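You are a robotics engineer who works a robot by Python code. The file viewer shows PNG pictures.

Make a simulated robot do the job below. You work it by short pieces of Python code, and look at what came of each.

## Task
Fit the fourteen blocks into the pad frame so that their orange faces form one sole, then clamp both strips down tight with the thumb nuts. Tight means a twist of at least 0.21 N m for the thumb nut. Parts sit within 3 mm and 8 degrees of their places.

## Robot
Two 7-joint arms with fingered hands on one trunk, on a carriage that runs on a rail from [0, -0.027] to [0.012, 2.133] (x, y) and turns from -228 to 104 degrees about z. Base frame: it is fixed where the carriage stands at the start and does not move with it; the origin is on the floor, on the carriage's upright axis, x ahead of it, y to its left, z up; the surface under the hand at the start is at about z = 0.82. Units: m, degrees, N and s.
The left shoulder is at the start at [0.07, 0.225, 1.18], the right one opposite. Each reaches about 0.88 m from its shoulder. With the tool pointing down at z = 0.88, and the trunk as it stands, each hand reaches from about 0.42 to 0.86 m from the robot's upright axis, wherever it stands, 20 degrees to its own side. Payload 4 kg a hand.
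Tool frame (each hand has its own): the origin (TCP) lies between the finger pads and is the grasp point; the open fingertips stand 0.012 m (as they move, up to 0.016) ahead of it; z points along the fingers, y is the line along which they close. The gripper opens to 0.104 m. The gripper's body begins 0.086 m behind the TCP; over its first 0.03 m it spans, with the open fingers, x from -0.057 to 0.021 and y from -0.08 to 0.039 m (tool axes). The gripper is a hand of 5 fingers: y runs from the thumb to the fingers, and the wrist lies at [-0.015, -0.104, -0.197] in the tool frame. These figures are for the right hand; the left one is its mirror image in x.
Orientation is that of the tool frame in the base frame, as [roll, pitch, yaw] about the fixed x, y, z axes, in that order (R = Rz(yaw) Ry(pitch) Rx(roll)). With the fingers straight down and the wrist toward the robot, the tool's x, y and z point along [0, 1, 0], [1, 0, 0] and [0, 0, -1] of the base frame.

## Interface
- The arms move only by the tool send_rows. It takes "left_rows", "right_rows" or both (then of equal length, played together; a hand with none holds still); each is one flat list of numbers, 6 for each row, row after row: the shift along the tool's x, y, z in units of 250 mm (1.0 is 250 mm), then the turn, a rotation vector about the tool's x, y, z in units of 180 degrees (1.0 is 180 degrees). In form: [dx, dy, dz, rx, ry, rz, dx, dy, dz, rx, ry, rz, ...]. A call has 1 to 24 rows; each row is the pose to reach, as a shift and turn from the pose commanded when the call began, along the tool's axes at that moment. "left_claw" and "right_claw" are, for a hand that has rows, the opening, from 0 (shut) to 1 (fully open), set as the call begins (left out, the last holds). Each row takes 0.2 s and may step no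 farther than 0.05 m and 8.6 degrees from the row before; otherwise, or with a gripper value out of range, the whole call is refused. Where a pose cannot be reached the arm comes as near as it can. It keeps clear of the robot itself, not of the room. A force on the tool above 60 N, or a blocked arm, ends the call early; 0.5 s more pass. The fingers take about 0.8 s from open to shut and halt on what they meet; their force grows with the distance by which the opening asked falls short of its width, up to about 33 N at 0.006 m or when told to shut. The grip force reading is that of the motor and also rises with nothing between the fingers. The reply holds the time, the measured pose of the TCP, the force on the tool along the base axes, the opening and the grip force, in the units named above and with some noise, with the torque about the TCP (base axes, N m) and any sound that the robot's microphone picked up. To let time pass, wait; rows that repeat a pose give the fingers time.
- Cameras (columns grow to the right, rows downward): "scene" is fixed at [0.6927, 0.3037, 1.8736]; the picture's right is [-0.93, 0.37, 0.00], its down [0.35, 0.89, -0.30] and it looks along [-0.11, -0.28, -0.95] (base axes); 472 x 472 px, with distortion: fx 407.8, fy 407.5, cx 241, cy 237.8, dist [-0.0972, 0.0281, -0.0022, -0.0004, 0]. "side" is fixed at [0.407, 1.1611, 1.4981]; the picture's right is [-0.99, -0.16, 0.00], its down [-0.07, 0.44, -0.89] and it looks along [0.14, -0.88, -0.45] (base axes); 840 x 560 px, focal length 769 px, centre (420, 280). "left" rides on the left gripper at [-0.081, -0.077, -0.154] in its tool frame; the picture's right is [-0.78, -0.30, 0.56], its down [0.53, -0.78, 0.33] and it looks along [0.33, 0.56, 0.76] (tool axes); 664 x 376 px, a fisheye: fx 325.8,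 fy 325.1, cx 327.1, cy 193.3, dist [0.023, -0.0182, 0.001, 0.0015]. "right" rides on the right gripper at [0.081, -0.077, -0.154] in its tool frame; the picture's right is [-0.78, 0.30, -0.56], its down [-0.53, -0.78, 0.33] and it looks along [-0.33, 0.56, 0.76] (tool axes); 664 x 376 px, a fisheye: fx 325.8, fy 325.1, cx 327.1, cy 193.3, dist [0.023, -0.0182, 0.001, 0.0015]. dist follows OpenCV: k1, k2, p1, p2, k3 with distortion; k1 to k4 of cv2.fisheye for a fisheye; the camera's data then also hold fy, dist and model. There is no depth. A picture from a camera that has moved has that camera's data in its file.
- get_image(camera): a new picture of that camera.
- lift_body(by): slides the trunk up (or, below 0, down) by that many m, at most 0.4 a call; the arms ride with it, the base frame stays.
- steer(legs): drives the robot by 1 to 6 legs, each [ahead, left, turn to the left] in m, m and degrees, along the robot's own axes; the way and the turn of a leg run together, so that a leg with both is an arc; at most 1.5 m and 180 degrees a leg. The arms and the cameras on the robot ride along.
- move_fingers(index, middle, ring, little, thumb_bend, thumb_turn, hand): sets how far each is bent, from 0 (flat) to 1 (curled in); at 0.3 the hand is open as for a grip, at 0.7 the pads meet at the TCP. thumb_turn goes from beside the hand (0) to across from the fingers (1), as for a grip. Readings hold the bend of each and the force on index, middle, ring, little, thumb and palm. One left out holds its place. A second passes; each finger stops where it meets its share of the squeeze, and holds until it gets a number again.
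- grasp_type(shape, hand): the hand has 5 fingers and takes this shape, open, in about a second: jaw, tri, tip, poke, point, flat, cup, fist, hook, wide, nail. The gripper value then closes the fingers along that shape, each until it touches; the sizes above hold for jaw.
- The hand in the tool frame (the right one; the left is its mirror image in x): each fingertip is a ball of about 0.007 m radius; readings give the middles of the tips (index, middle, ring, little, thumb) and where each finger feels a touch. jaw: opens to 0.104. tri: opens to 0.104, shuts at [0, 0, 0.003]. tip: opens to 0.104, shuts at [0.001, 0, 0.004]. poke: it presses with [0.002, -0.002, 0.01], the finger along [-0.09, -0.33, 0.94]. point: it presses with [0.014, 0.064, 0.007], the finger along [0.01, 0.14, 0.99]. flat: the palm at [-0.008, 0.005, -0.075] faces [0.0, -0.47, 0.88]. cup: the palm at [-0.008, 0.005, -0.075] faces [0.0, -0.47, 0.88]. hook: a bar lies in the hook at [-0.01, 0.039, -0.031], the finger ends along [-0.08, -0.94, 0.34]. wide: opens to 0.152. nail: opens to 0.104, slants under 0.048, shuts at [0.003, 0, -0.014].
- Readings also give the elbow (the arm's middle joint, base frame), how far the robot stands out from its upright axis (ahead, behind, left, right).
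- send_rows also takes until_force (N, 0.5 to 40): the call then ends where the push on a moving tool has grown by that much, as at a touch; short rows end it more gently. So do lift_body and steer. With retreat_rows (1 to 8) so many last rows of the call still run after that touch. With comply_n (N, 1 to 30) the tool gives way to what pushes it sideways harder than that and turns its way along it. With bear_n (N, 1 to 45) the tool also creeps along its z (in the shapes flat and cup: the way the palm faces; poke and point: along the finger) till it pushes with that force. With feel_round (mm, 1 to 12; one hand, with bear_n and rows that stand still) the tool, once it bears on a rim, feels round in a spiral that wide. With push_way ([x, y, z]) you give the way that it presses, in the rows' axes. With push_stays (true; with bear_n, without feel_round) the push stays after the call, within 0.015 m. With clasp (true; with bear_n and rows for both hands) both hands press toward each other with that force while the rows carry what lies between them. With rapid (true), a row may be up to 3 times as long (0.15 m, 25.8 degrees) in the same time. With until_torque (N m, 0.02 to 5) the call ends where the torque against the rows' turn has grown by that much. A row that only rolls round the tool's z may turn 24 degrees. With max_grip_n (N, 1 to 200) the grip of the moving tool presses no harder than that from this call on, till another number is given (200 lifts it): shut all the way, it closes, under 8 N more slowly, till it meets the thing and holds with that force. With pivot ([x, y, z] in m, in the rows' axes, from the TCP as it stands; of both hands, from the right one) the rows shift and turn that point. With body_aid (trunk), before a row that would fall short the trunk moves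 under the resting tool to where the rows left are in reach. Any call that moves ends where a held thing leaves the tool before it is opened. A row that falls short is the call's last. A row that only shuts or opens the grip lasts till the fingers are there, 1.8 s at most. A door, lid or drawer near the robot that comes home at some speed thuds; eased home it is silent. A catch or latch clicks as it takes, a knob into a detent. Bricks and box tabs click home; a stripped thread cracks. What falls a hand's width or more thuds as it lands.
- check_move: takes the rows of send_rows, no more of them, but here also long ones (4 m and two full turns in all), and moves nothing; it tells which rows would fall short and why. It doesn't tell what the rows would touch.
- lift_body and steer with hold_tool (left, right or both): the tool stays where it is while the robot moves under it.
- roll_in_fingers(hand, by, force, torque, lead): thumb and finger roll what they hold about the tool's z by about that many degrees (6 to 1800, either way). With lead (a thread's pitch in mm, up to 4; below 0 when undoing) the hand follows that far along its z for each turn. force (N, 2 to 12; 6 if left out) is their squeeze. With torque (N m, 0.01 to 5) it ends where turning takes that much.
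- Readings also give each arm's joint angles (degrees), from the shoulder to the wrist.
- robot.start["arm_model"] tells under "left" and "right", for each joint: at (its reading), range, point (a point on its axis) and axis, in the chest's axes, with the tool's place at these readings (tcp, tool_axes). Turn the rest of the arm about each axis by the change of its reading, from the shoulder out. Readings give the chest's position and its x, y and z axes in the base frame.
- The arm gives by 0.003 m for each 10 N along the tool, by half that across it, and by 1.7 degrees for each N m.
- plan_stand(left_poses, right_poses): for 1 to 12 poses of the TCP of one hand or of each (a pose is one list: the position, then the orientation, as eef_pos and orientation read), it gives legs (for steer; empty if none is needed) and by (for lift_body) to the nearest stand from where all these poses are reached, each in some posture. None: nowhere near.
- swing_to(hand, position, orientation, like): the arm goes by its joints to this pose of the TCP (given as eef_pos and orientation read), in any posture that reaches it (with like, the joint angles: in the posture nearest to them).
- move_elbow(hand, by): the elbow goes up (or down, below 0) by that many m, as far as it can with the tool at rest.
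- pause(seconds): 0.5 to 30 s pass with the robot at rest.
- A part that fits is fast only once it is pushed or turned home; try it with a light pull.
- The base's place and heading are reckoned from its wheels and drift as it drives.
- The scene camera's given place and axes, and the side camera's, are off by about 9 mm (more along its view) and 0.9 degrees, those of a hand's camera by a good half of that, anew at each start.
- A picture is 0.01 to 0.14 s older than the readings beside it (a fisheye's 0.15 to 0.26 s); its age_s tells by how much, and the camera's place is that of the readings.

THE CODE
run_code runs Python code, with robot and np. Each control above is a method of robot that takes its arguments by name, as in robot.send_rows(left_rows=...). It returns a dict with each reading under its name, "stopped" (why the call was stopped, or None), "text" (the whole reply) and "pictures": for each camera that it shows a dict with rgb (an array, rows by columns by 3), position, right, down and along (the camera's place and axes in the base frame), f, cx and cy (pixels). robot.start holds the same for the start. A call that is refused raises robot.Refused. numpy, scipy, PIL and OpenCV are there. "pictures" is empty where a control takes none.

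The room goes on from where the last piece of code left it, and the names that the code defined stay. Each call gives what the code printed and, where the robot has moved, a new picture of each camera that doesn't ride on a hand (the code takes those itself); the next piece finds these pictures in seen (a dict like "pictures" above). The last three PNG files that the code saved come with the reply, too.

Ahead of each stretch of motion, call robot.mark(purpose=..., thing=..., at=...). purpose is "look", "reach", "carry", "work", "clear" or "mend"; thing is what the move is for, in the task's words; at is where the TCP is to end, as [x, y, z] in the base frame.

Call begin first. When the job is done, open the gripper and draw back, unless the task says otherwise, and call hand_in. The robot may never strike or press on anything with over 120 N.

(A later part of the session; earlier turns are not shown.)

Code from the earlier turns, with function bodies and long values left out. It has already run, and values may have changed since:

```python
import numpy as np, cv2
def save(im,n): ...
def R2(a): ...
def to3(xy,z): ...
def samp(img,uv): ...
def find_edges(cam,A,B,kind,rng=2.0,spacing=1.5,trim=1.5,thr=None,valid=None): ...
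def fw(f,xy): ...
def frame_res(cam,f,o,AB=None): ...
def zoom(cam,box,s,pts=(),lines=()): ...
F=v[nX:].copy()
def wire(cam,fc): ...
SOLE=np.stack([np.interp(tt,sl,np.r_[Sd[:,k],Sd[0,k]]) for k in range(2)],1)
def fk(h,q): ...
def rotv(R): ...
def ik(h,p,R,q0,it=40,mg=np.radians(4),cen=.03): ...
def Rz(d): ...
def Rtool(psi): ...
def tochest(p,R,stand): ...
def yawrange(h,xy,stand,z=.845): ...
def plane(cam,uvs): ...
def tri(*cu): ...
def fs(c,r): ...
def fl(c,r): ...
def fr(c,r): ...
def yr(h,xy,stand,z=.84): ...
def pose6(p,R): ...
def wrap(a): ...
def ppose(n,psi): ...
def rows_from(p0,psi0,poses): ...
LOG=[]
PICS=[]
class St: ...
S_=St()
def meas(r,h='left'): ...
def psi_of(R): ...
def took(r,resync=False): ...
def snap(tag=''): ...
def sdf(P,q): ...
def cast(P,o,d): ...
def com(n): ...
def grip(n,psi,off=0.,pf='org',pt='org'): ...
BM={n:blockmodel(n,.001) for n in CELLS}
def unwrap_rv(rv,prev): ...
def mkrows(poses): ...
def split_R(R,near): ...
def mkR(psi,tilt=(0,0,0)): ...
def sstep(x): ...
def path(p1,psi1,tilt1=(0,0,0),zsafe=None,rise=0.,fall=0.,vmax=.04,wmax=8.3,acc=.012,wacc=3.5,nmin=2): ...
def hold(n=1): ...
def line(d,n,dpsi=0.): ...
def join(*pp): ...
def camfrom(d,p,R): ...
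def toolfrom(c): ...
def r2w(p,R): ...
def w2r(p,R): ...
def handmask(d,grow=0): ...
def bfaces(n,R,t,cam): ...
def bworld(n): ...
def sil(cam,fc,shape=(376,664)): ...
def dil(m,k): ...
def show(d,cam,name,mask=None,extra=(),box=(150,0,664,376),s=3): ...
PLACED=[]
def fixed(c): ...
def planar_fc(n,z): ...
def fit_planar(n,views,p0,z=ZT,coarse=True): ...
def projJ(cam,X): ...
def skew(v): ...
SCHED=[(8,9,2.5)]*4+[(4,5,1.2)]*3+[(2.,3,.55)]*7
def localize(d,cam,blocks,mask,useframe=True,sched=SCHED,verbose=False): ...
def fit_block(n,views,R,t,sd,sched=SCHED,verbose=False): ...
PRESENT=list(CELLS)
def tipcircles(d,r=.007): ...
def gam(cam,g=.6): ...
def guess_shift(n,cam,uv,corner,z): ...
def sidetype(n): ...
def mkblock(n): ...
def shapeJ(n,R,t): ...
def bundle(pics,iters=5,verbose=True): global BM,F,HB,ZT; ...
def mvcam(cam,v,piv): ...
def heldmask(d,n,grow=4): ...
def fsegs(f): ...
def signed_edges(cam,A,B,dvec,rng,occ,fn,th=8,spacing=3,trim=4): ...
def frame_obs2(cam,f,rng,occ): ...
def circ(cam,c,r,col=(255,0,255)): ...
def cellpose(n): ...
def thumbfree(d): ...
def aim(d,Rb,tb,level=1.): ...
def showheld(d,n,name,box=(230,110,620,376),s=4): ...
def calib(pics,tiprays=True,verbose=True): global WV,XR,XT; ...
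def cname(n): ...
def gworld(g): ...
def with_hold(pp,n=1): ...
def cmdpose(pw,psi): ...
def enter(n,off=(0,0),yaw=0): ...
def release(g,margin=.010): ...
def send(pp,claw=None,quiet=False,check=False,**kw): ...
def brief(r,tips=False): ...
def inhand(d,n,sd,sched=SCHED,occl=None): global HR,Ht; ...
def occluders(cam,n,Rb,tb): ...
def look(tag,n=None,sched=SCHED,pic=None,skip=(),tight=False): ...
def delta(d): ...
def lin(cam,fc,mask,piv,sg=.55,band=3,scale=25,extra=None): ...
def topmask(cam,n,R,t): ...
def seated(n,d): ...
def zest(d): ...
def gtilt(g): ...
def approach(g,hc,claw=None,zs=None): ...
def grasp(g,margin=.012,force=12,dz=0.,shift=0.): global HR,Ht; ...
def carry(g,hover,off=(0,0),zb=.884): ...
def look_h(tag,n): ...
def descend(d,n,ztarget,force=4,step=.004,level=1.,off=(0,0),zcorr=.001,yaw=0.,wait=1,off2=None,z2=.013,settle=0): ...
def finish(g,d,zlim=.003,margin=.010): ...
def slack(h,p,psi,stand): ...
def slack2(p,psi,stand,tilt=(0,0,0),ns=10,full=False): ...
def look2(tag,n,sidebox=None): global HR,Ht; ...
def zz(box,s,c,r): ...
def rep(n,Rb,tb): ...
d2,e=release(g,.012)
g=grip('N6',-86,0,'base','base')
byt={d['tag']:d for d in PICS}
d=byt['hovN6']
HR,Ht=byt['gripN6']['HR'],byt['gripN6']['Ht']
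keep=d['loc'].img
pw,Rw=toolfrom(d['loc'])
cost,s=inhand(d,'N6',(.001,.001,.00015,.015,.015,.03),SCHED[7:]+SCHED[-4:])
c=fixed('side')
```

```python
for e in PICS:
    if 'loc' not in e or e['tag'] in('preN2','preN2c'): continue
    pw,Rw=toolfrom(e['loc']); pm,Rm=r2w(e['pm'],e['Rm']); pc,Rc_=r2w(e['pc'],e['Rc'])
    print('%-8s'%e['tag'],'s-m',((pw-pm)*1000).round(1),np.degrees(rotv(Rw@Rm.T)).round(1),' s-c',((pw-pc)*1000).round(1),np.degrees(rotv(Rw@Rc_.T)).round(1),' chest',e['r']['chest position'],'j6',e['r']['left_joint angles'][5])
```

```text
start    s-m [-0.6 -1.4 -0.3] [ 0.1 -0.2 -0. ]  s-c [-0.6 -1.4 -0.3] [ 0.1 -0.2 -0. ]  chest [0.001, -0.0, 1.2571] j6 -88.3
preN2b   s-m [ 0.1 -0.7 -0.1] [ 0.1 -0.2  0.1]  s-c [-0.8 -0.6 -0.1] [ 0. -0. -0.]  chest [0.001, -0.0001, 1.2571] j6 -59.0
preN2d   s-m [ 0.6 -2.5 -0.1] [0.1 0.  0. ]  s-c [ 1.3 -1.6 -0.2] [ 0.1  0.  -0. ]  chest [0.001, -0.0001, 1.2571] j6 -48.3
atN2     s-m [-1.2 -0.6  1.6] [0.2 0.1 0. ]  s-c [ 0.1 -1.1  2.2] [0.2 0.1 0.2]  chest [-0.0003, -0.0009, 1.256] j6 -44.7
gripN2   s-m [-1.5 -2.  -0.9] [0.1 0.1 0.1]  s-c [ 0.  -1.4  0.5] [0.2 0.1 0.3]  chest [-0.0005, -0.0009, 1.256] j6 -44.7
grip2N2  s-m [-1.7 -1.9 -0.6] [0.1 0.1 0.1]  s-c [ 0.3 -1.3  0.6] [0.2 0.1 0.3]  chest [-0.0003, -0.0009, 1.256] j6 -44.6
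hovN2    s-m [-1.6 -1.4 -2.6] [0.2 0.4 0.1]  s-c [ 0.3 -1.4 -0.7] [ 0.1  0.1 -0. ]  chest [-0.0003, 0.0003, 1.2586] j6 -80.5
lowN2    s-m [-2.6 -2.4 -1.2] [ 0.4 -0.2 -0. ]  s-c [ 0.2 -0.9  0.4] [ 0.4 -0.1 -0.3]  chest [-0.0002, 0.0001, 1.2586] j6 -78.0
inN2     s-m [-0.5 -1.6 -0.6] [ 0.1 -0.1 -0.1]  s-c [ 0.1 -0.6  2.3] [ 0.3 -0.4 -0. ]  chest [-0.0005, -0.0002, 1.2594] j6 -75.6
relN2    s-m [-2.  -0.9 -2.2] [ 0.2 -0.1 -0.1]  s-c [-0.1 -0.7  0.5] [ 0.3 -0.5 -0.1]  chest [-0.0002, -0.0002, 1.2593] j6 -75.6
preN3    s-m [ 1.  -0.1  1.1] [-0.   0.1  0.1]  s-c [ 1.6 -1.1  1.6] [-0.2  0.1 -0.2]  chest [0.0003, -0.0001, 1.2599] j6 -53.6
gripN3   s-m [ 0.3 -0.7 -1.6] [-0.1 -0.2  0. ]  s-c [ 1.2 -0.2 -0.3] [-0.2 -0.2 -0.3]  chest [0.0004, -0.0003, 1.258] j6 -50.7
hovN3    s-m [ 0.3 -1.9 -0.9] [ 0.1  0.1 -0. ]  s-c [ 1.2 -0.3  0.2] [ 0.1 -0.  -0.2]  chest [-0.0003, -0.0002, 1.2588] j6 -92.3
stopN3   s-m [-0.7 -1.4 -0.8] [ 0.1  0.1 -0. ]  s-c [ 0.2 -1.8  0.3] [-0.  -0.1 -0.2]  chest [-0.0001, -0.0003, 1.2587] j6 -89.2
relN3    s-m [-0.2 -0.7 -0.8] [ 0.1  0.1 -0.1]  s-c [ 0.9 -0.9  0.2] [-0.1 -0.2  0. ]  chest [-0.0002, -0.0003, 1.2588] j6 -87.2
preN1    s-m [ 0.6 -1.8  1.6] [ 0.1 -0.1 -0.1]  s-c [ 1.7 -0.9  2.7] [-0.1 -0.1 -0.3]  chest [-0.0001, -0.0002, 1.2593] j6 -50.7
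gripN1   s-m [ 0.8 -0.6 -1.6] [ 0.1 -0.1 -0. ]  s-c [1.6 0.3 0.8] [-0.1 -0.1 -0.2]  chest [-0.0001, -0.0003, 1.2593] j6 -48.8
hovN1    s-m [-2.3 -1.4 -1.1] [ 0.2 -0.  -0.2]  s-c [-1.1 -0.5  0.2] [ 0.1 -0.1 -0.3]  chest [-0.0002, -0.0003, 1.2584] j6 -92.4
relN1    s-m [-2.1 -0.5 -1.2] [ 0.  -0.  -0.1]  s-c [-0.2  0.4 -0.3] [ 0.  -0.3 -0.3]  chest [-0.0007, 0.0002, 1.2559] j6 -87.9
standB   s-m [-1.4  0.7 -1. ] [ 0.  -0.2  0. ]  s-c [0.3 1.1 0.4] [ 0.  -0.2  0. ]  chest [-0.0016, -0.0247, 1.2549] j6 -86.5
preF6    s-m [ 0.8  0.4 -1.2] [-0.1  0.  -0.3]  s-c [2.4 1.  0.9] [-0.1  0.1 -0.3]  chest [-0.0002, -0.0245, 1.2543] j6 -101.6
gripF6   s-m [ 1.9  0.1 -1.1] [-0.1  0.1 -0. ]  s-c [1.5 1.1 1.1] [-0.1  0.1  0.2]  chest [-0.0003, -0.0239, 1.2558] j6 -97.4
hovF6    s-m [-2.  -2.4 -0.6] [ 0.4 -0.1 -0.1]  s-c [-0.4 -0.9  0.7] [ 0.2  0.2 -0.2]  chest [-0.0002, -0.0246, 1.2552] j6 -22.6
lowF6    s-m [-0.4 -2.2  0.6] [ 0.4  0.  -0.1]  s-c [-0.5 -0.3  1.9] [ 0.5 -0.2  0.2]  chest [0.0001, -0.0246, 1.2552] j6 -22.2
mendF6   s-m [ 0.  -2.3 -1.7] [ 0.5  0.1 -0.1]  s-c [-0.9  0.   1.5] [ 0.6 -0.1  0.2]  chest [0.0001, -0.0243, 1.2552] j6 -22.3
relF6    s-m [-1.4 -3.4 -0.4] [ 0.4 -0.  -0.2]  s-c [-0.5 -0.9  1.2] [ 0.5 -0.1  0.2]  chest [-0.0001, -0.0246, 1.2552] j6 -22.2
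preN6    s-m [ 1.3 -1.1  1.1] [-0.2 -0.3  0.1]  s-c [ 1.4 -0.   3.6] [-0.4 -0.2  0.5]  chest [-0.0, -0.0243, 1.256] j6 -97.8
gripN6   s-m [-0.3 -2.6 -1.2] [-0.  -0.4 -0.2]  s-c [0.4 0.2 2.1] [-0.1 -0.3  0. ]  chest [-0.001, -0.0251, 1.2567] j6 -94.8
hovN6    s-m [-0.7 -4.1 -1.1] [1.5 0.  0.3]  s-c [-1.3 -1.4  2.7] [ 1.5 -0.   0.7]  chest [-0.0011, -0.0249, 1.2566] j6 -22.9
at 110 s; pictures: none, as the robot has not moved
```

```python
lib19=r'''
_fsegs0=fsegs if '_fsegs0' not in globals() else _fsegs0
_fobs0=frame_obs2 if '_fobs0' not in globals() else _fobs0
def fsegs(f):
    A,B,K=_fsegs0(f); S3=to3(fw(f,SOLE),f[3])
    return np.r_[A,S3],np.r_[B,np.roll(S3,-1,0)],K+['sole']*len(S3)
def frame_obs2(cam,f,rng,occ):
    global fsegs
    keep=fsegs; fsegs=_fsegs0; A,B,K=fsegs(f); img0=cam.img
    c2=cam.copy(); c2.img=img0; 
    out=list(map(tuple,_fobs0(c2,f,rng,occ))); fsegs=keep
    img=img0.astype(np.float32); H,W=img.shape[:2]; r,gr,b=img[...,0],img[...,1],img[...,2]
    cream=(r>60)&(r-b>4)&(r-b<.3*r)&(r-gr<.13*r); blue=(b-r>6)&(b>gr)
    def at(m,uv): return m[np.clip(np.round(uv[:,1]).astype(int),0,H-1),np.clip(np.round(uv[:,0]).astype(int),0,W-1)]
    cen=np.r_[f[:2],f[4]]; have={int(o[0]) for o in out}
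    for i in range(19):   # drawn lines in shadow
        if sum(o[0]==i for o in out)>6: continue
        t,uv,n=find_edges(cam,A[i],B[i],'ridge',rng=rng,spacing=3,trim=4,valid=occ,thr=6)
        if len(t)==0: continue
        ok=at(cream,uv+n*4.5)&at(cream,uv-n*4.5); out=[o for o in out if o[0]!=i]
        for j in np.where(ok)[0]: out.append((i,t[j],uv[j,0],uv[j,1],n[j,0],n[j,1]))
    if rng<=2.5:
        for i in range(23,27):   # inner top edges that hide the floor
            mid=(A[i]+B[i])/2; nrm=cen-mid; nrm[2]=0; nrm/=np.linalg.norm(nrm)
            if np.dot(cam.pos-mid,nrm)>-.01: continue
            t,uv,n,X=signed_edges(cam,A[i],B[i],nrm,rng,occ,lambda I:I.mean(-1),14)
            if len(t)==0: continue
            for j in np.where(at(blue,uv-n*2.5))[0]: out.append((i,t[j],uv[j,0],uv[j,1],n[j,0],n[j,1]))
    # the sole's outline
    S3=to3(fw(f,SOLE),f[3]); M=(S3+np.roll(S3,-1,0))/2; uv=cam.proj(M); d=cam.proj(np.roll(S3,-1,0))-cam.proj(S3); d/=np.linalg.norm(d,axis=1,keepdims=True); n=np.stack([-d[:,1],d[:,0]],1)
    E=np.roll(S3,-1,0)-S3; n*=np.sign(((cam.proj(M+np.stack([E[:,1],-E[:,0],0*E[:,0]],1)*.1)-uv)*n).sum(1))[:,None]
    ok=(uv[:,0]>8)&(uv[:,0]<W-9)&(uv[:,1]>8)&(uv[:,1]<H-9)&occ(M,uv)
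    s=np.arange(-rng-1,rng+1.01,.25); prof=sum(samp(r,uv[:,None]+n[:,None]*s[None,:,None]+d[:,None]*k) for k in (-1,0,1))/3
    resp=np.zeros_like(prof); resp[:,2:-2]=prof[:,:-4]-prof[:,4:]; i=np.where((np.abs(s)<=rng)[None],resp,-1e9).argmax(1); j=np.arange(len(M)); a,b_,c=resp[j,i-1],resp[j,i],resp[j,i+1]
    q=uv+n*(s[i]+.25*np.clip(.5*(a-c)/(a-2*b_+c-1e-9),-1,1))[:,None]; ok&=(b_>=a)&(b_>=c)&(b_>10)&at(cream,q-n*3)&at(blue,q+n*3)
    for j in np.where(ok)[0]: out.append((31+j,.5,q[j,0],q[j,1],n[j,0],n[j,1]))
    return np.array(out).reshape(-1,6)
def localize(d,cam,blocks,mask,useframe=True,sched=SCHED,verbose=False):
    cam=cam.copy(); AB=fsegs(F); pm,Rm=r2w(d['pm'],d['Rm']); pc,_=r2w(d['pc'],d['Rc']); p0=np.r_[pc[:2],pm[2]-.0011]
    W=1/np.array([.002,.002,.0012,.003,.003,.006])**2
    for it,(rng,band,sg) in enumerate(sched):
        piv,Rw=toolfrom(cam)
        FC={n:bfaces(n,*bworld(n),cam) for n in PRESENT}; sils={n:sil(cam,FC[n]) for n in PRESENT}; ssum=sum(sils.values()) if sils else np.zeros(mask.shape,np.uint8)
        free=mask&~dil(ssum>0,3); Hs=np.diag(W); g=W*np.r_[piv-p0,rotv(Rw@Rm.T)]; cost={}
        occ=lambda X,uv: free[np.clip(uv[:,1].round().astype(int),0,375),np.clip(uv[:,0].round().astype(int),0,663)]
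        if it%2==0 or it==len(sched)-3: o=frame_obs2(cam,F,rng,occ) if useframe else np.zeros((0,6))
        if len(o):
            r=frame_res(cam,F,o,AB)/.5; cnt=np.bincount(o[:,0].astype(int))[o[:,0].astype(int)]; w=1/(1+(r/max(1,rng*.6))**2)/(1+cnt/20)*np.where(o[:,0]>=31,.5,1)
            J=np.array([(frame_res(mvcam(cam,np.eye(6)[k]*1e-5,piv),F,o,AB)/.5-r)/1e-5 for k in range(6)]).T
            Hs=Hs+(J*w[:,None]).T@J; g=g+(J*w[:,None]).T@r; cost['frame']=(len(r),round(float(np.median(np.abs(r))*.5),2))
        for n in blocks:
            if (sils[n].astype(bool)&mask).sum()<400: continue
            L=lin(cam,FC[n],mask&~dil((ssum-sils[n])>0,2),piv,sg,band,25 if sg<.7 else 60)
            if L is None: continue
            k=.04 if len(o)>100 else .15
            Hs=Hs+k*L[0]; g=g-k*L[1]; cost[n]=round(L[2],2)
        dv=-np.linalg.solve(Hs,g); cam=mvcam(cam,dv,piv)
    d['loc']=cam; d['fo']=o; d['cost']=cost; d['sd']=np.sqrt(np.diag(np.linalg.inv(Hs)))
    return cam
def look_h(tag,n,pic=None,ref=None):
    global HR,Ht
    d=pic or snap(tag); m=handmask(d,2); d['mask0']=m.copy(); m&=heldmask(d,n,6); d['mask']=m; d['world']={k:(k,'in' if k in PLACED else 'lie') for k in PRESENT}
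    localize(d,camfrom(d,*r2w(d['pc'],d['Rc'])),[k for k in PRESENT if k not in PLACED],m); delta(d)
    pw,Rw=toolfrom(d['loc']); oc=occluders(d['loc'],n,Rw@HR,pw+Rw@Ht); H0=(HR,Ht); out=[]
    for sch in (SCHED[7:]+SCHED[-5:],SCHED[4:]+SCHED[-2:]):
        HR,Ht=H0; cost,s=inhand(d,n,(.001,.001,.00015,.012,.012,.03),sch,oc); out.append((cost[0] if cost else 9,HR,Ht,s))
    k=0 if out[0][0]<out[1][0]+.015 else 1; d['hcost'],HR,Ht,s=out[k]; d['HR'],d['Ht']=HR,Ht
    Rb,tb=Rw@HR,pw+Rw@Ht; Rc,tc=cellpose(n); d['err']=tb-tc; d['rerr']=np.degrees(rotv(Rb@Rc.T))
    print('   block-cell mm',(d['err']*1000).round(2),'deg',d['rerr'].round(2),'in hand',(Ht*1000).round(1),'turned',np.degrees(rotv(HR@H0[0].T)).round(1),'cost',[o[0] for o in out])
    return d
def gaps(n,Rb,tb):
    "least gap (mm) of the held block's foot to each wall and placed neighbour"
    B=(to3(BM[n]['base'],0)@Rb.T+tb)[:,:2]; L=(B-F[:2])@R2(F[2]); out={}
    out['wall']=F[5]-np.abs(L[:,0]).max()
    if n[1] in '06': out['end']=F[6]-np.abs(L[:,1]).max()
    for k in PLACED:
        if k==n or not((k[0]==n[0] and abs(int(k[1])-int(n[1]))==1) or k[1]==n[1]): continue
        R,t=bworld(k); K=(to3(BM[k]['base'],0)@R.T+t)[:,:2]; E=np.roll(K,-1,0)-K; N=np.stack([E[:,1],-E[:,0]],1)/np.linalg.norm(E,axis=1,keepdims=True)
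        out[k]=((B[:,None]-K)*N).sum(-1).min(0).max()
    return {k:round(float(v)*1000,1) for k,v in out.items()}
def heldworld(d): pw,Rw=toolfrom(d['loc']); return Rw@HR,pw+Rw@Ht
'''
open('lib19.py','w').write(lib19); exec(lib19)
HR,Ht=byt['gripN6']['HR'],byt['gripN6']['Ht']; d=look_h('','N6',pic=byt['hovN6']); print(gaps('N6',*heldworld(d))); showheld(d,'N6','a.png')
```

```text
hovN6 seen-cmd [-1.3 -0.3  3. ] [ 0.1 -0.2  0.3] meas-cmd [-0.6  2.7  3.9] sd 0.22 (189, 0.24) {}
   block-cell mm [ 0.16  2.47 27.18] deg [ 0.18  0.46 -0.84] in hand [-3.1 -0.9 18.7] turned [ 0.1 -0.6  1.2] cost [0.09, 0.09]
{'wall': 0.8, 'end': 2.8, 'F6': 1.1}
at 110 s; pictures: a.png
```

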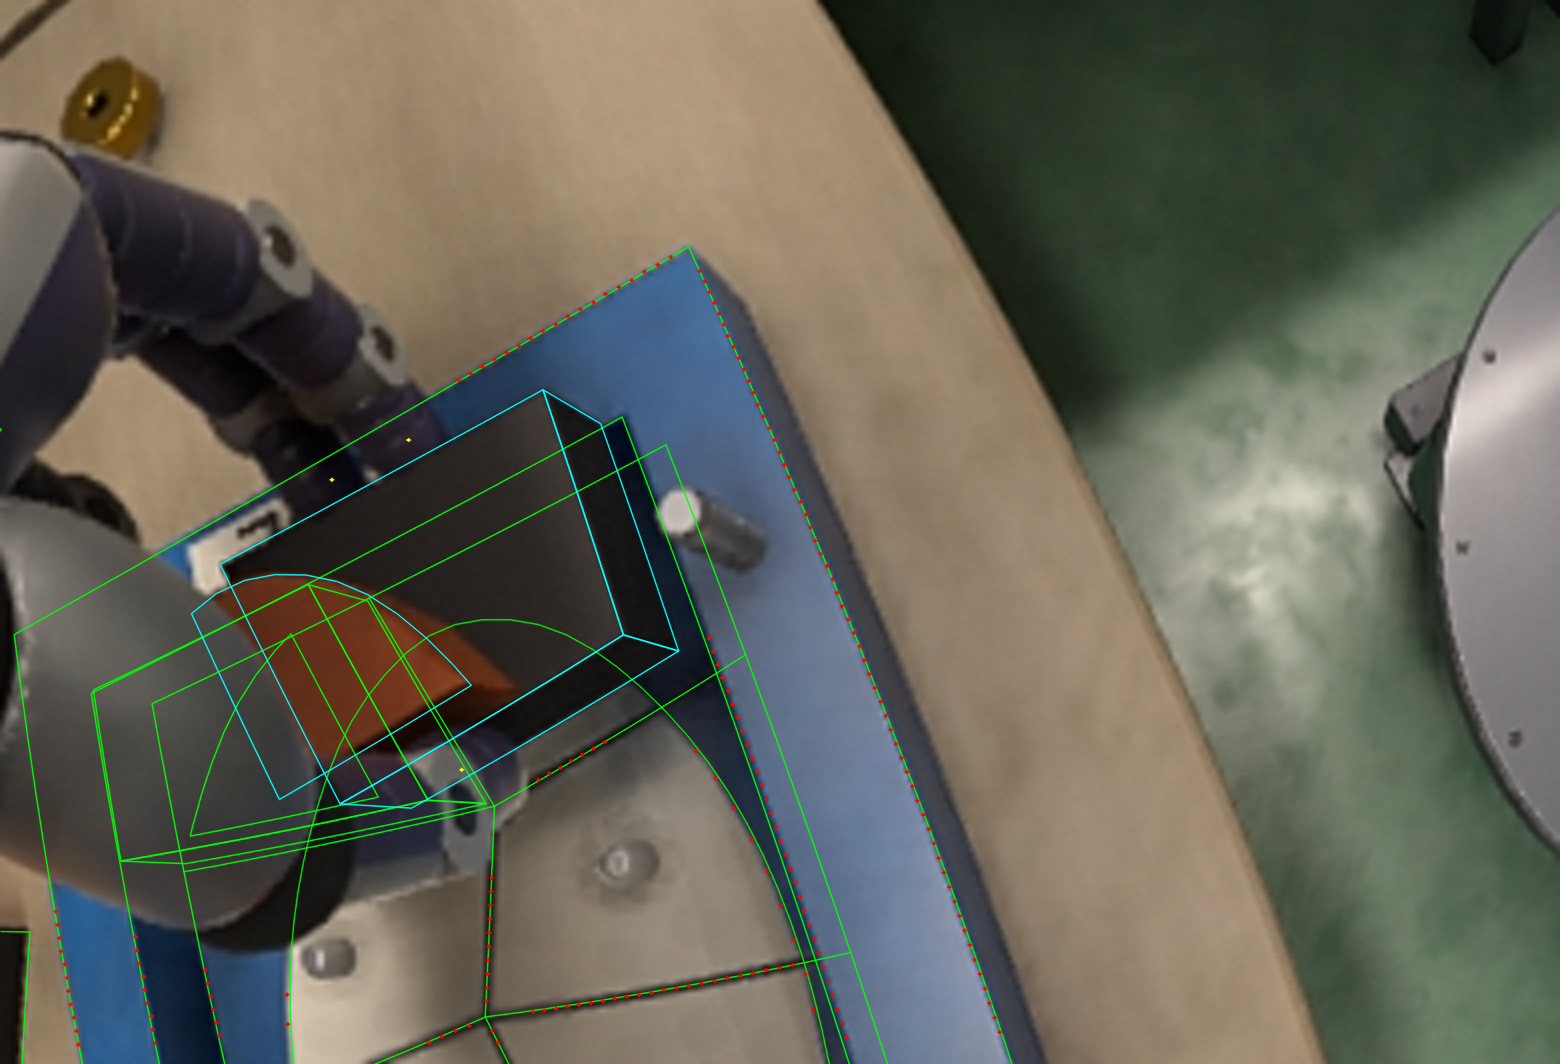

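```python
r=descend(d,'N6',.0205,off=(.0004,.0013),force=2,step=.003,settle=1)
d=look_h('lowN6','N6'); G=gaps('N6',*heldworld(d)); print(G)
if not r['stopped'] and d['hcost']<.25 and min(G.values())>0:
    r=descend(d,'N6',.0105,off=(.0004,.001),off2=(.0002,.0002),z2=.017,zcorr=0,force=2,step=.0025,settle=1)
    d=look_h('low2N6','N6'); print(gaps('N6',*heldworld(d)),r.get('left_touch'))
showheld(d,'N6','a.png')
```

```text
t 110.8  [0.4735, -0.1323, 0.8655] [-180.0, -1.2, 4.4] F [0.0, 0.1, -1.6] gap 0.0386 grip 12.2 [5.6, 5.7, 0.0, 0.0, 11.2, 0.1] q [34, 91, -77, 128, 35, -23, 36]
lowN6 seen-cmd [-1.  -0.7  3.4] [ 0.1 -0.2 -0.1] meas-cmd [-1.3  1.   1.7] sd 0.21 (187, 0.2) {'N5': 0.46}
   block-cell mm [ 0.62  0.75 21.05] deg [-0.28 -0.38 -0.41] in hand [-3.3 -0.7 18.5] turned [-0.2  0.3 -0. ] cost [0.16, 0.25]
{'wall': 1.4, 'end': 1.3, 'F6': 1.1}
t 112.2 STOP stopped in row 5 (left hand): the force on the tool changed by as much [0.475, -0.1327, 0.8627] [-179.5, -0.8, 4.9] F [0.1, -1.0, 0.1] gap 0.0392 grip 12.0 [5.5, 6.2, 0.1, 0.0, 11.3, 0.1] q [34, 91, -78, 127, 34, -23, 36]
low2N6 seen-cmd [-1.3 -0.8  2.7] [ 0.4 -0.1  0.1] meas-cmd [0.3 0.4 2.7] sd 0.2 (177, 0.22) {}
   block-cell mm [ 0.41  1.27 16.72] deg [ 1.29 -2.45  0.5 ] in hand [-2.9 -1.  18.4] turned [ 0.7  2.6 -0.3] cost [0.13, 0.13]
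{'wall': 1.2, 'end': 1.9, 'F6': 0.7} [[-0.0078, 0.0211, 0.0034], [0.0088, 0.022, 0.0044], None, None, [-0.0007, -0.0215, 0.0032]]
at 112 s; pictures: scene, side, a.png
```

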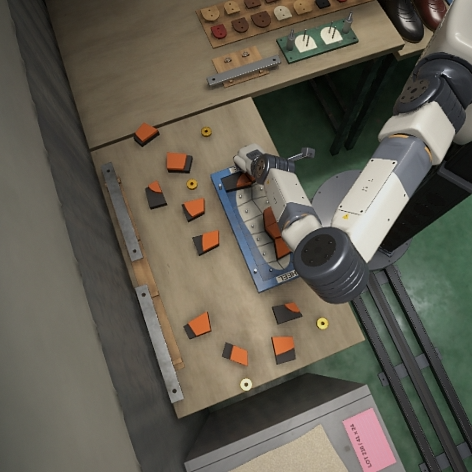

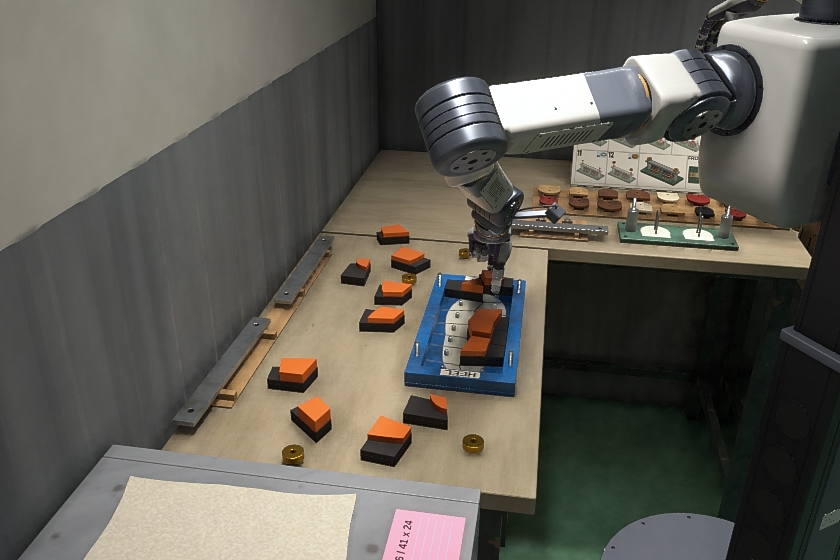

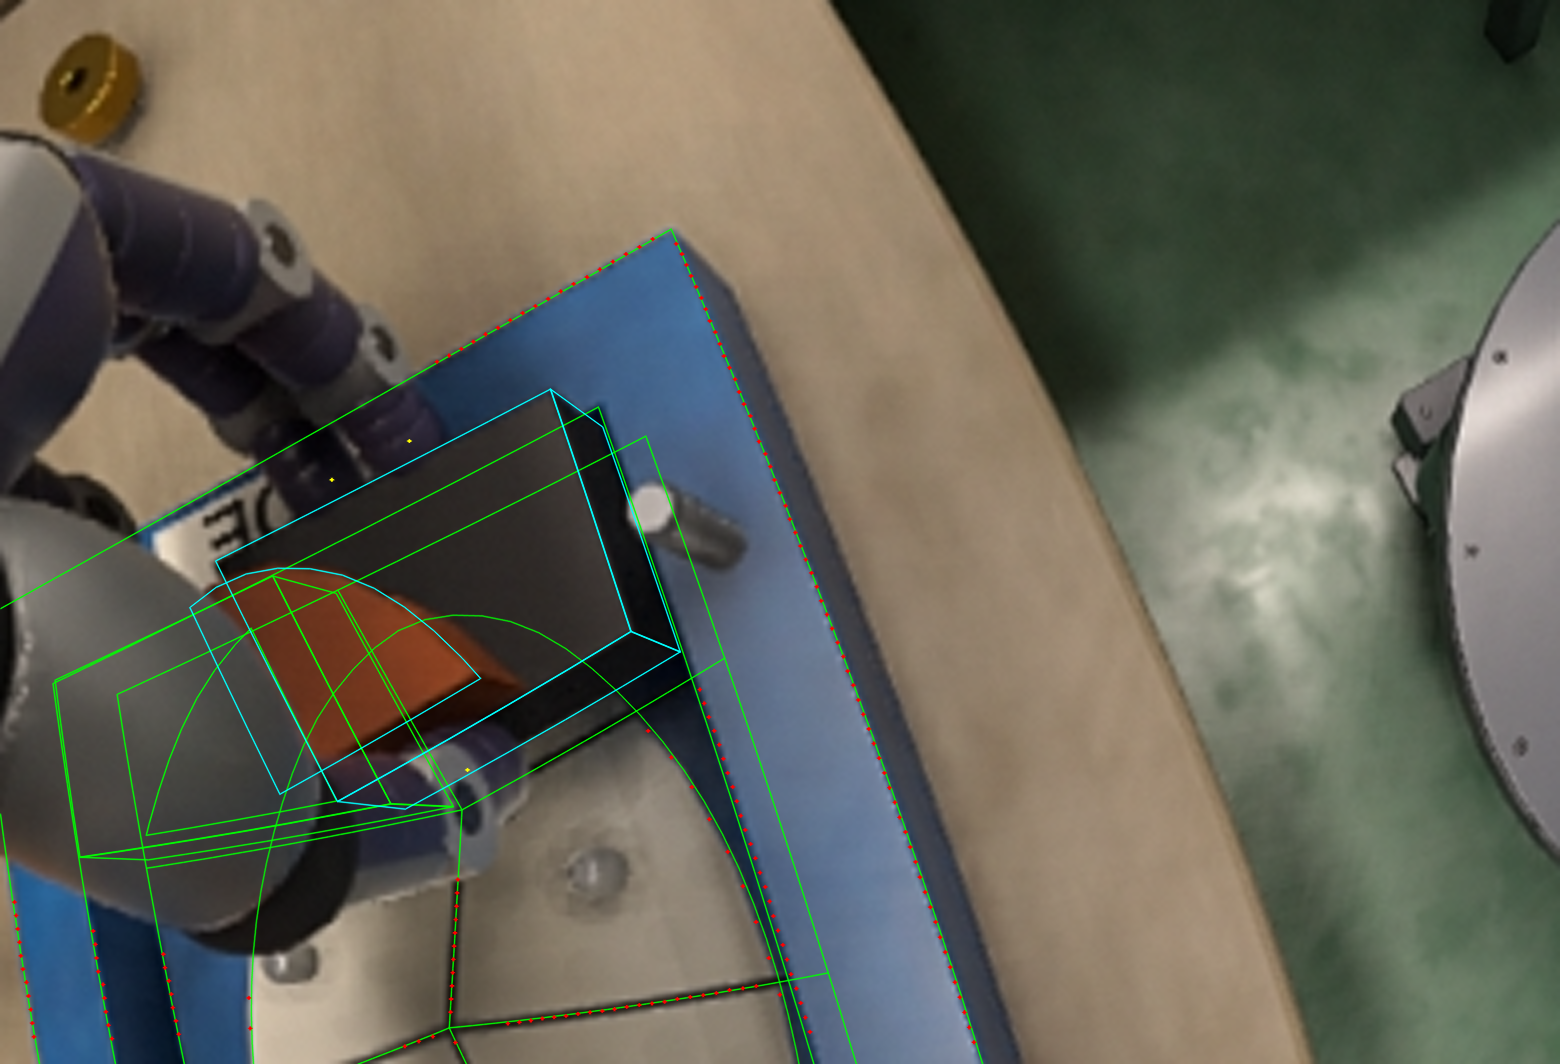

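```python
c=fixed('side'); Rb,tb=heldworld(d); rep('N6',Rb,tb); rep('F6',*bworld('F6'))
save(zoom(gam(c),(440,255,530,315),15,[],wire(c,bfaces('N6',Rb,tb,c))+[(u,(255,0,0)) for u,_ in wire(c,bfaces('F6',*bworld('F6'),c))]),'b.png')
save(zoom(gam(c),(440,255,530,315),15),'c.png')
e=d['loc'].copy(); e.img=gam(d['cam'],.55).img; save(zoom(e,(260,190,430,330),8),'a.png')
for r_ in LOG[-3:]: print(r_['left_moment'],r_['left_contact_force'],r_['stopped'])
```

```text
[ 0.4  1.3 16.7] [ 1.3 -2.5  0.5] foot [[-62.7, -114.1, 15.9], [-62.4, -152.8, 15.0], [2.1, -152.3, 17.8], [-11.9, -106.7, 18.2]] top [[-63.5, -114.5, 34.5], [-63.2, -153.2, 33.7], [1.3, -152.7, 36.4], [-12.7, -107.1, 36.9]]
[ 0.  -0.6  0. ] [ 0.   0.  -0.6] foot [[-9.8, -108.2, 0.0], [3.3, -154.3, 0.0], [62.5, -155.0, 0.0], [62.9, -118.2, 0.0]] top [[-9.8, -108.2, 18.7], [3.3, -154.3, 18.7], [62.5, -155.0, 18.7], [62.9, -118.2, 18.7]]
[-0.02, 0.03, -0.01] [-0.1, 0.8, -0.1] None
[0.0, -0.02, 0.02] [0.0, 0.1, -1.6] None
[0.01, 0.02, 0.01] [0.1, -1.0, 0.1] stopped in row 5 (left hand): the force on the tool changed by as much as was asked; the commanded pose now lies on the row's line, as far along as the tool got
at 112 s; pictures: b.png, c.png, a.png
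```

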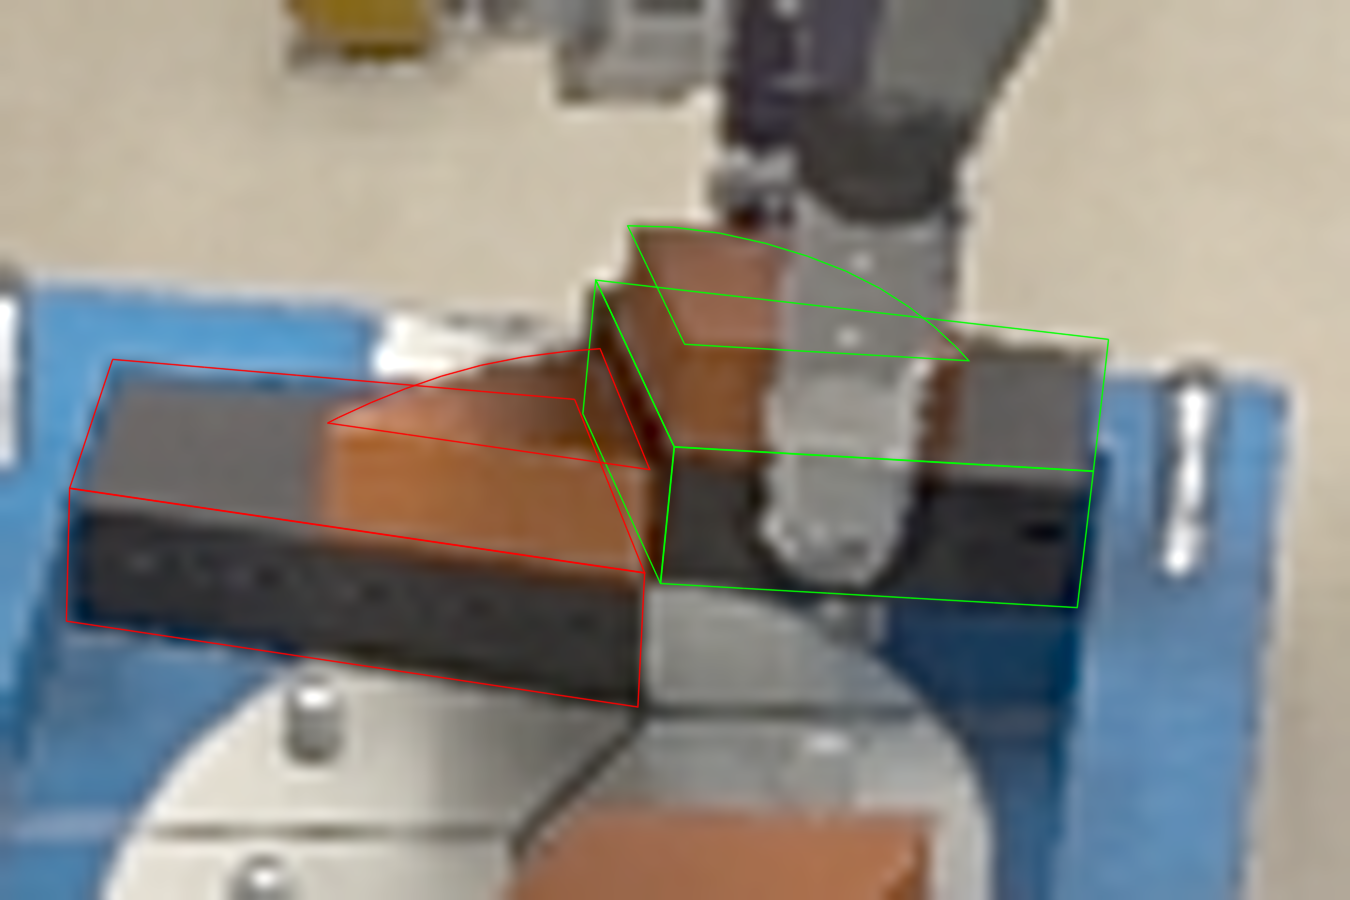

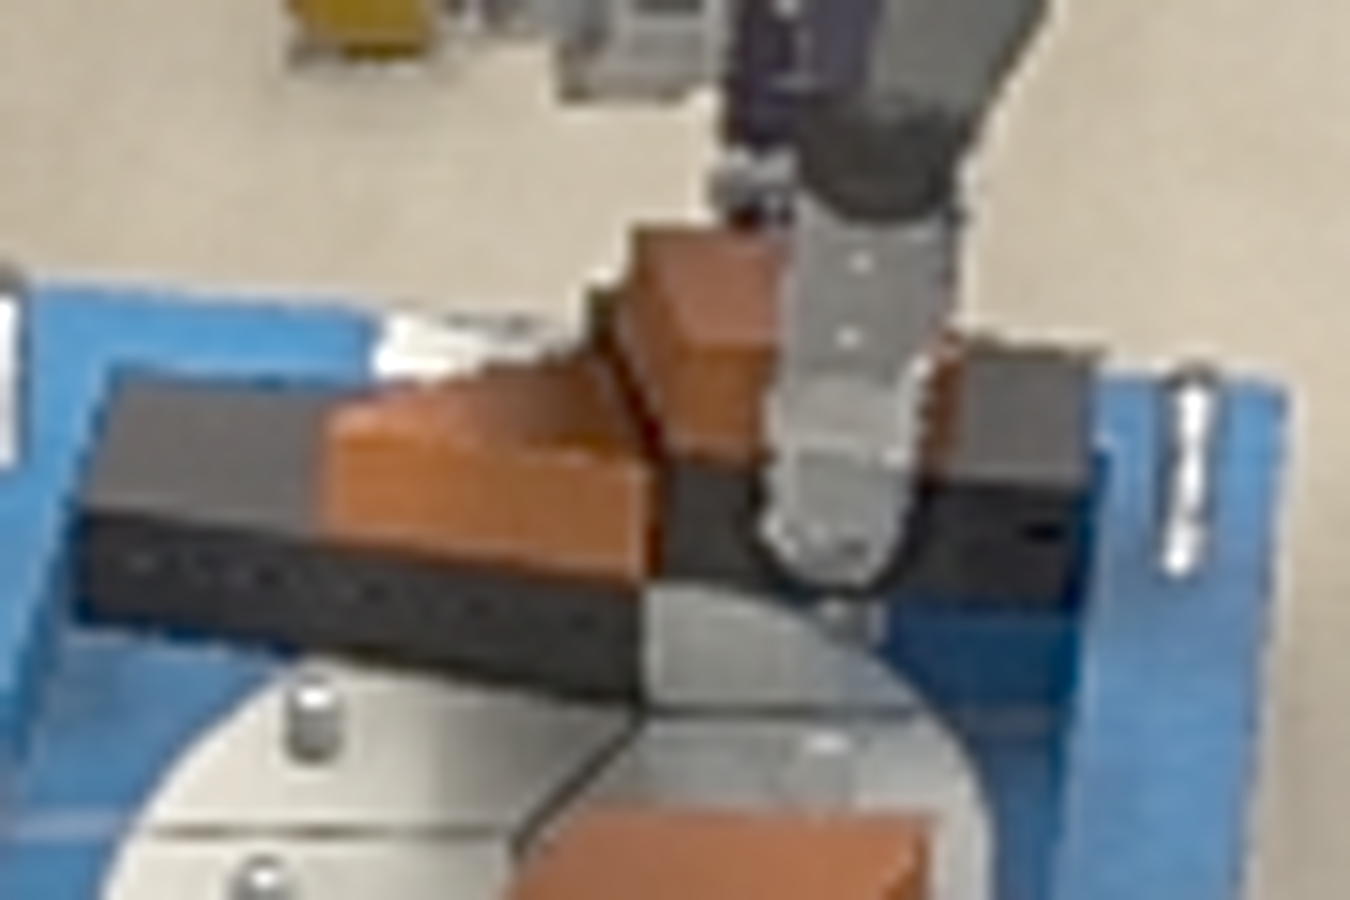

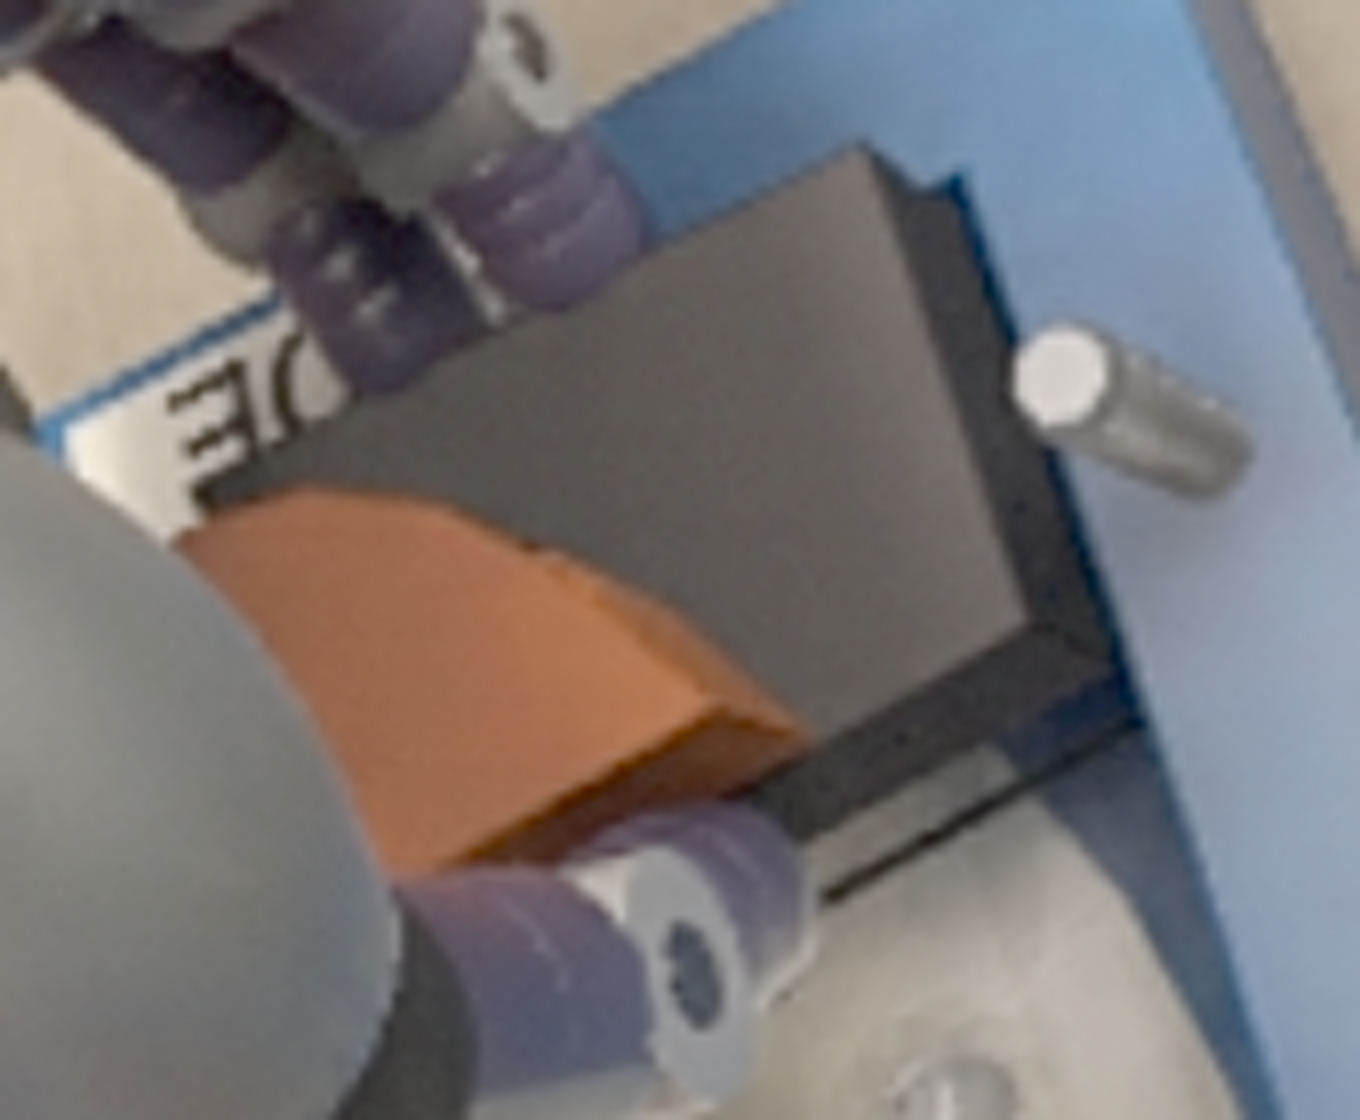

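```python
r=descend(d,'N6',.0100,off=(-.0007,.0004),off2=(-.0003,.0002),z2=.014,zcorr=-.0005,wait=2,force=2.5,step=.002,settle=1)
d=look_h('low3N6','N6'); print(gaps('N6',*heldworld(d)),r.get('left_touch')); showheld(d,'N6','a.png')
```

```text
t 113.8 STOP stopped in row 5 (left hand): the force on the tool changed by as much [0.4749, -0.1323, 0.8626] [179.5, 1.5, 4.6] F [-0.1, 0.6, 1.7] gap 0.0393 grip 12.1 [5.2, 6.4, 0.1, 0.0, 11.8, 0.1] q [34, 91, -77, 126, 40, -20, 32]
low3N6 seen-cmd [-0.9 -0.9  2. ] [ 0.6 -0.3  0.3] meas-cmd [0.5 1.3 2.7] sd 0.2 (175, 0.22) {'N5': 0.46}
   block-cell mm [ 0.28  0.7  16.21] deg [ 1.01 -3.45  0.58] in hand [-2.3 -1.3 18.3] turned [ 0.6  3.3 -0.4] cost [0.12, 0.12]
{'wall': 1.1, 'end': 1.2, 'F6': 0.9} [[-0.008, 0.0211, 0.0031], [0.0093, 0.0219, 0.0033], None, None, [0.0001, -0.0221, 0.003]]
at 114 s; pictures: scene, side, a.png
```

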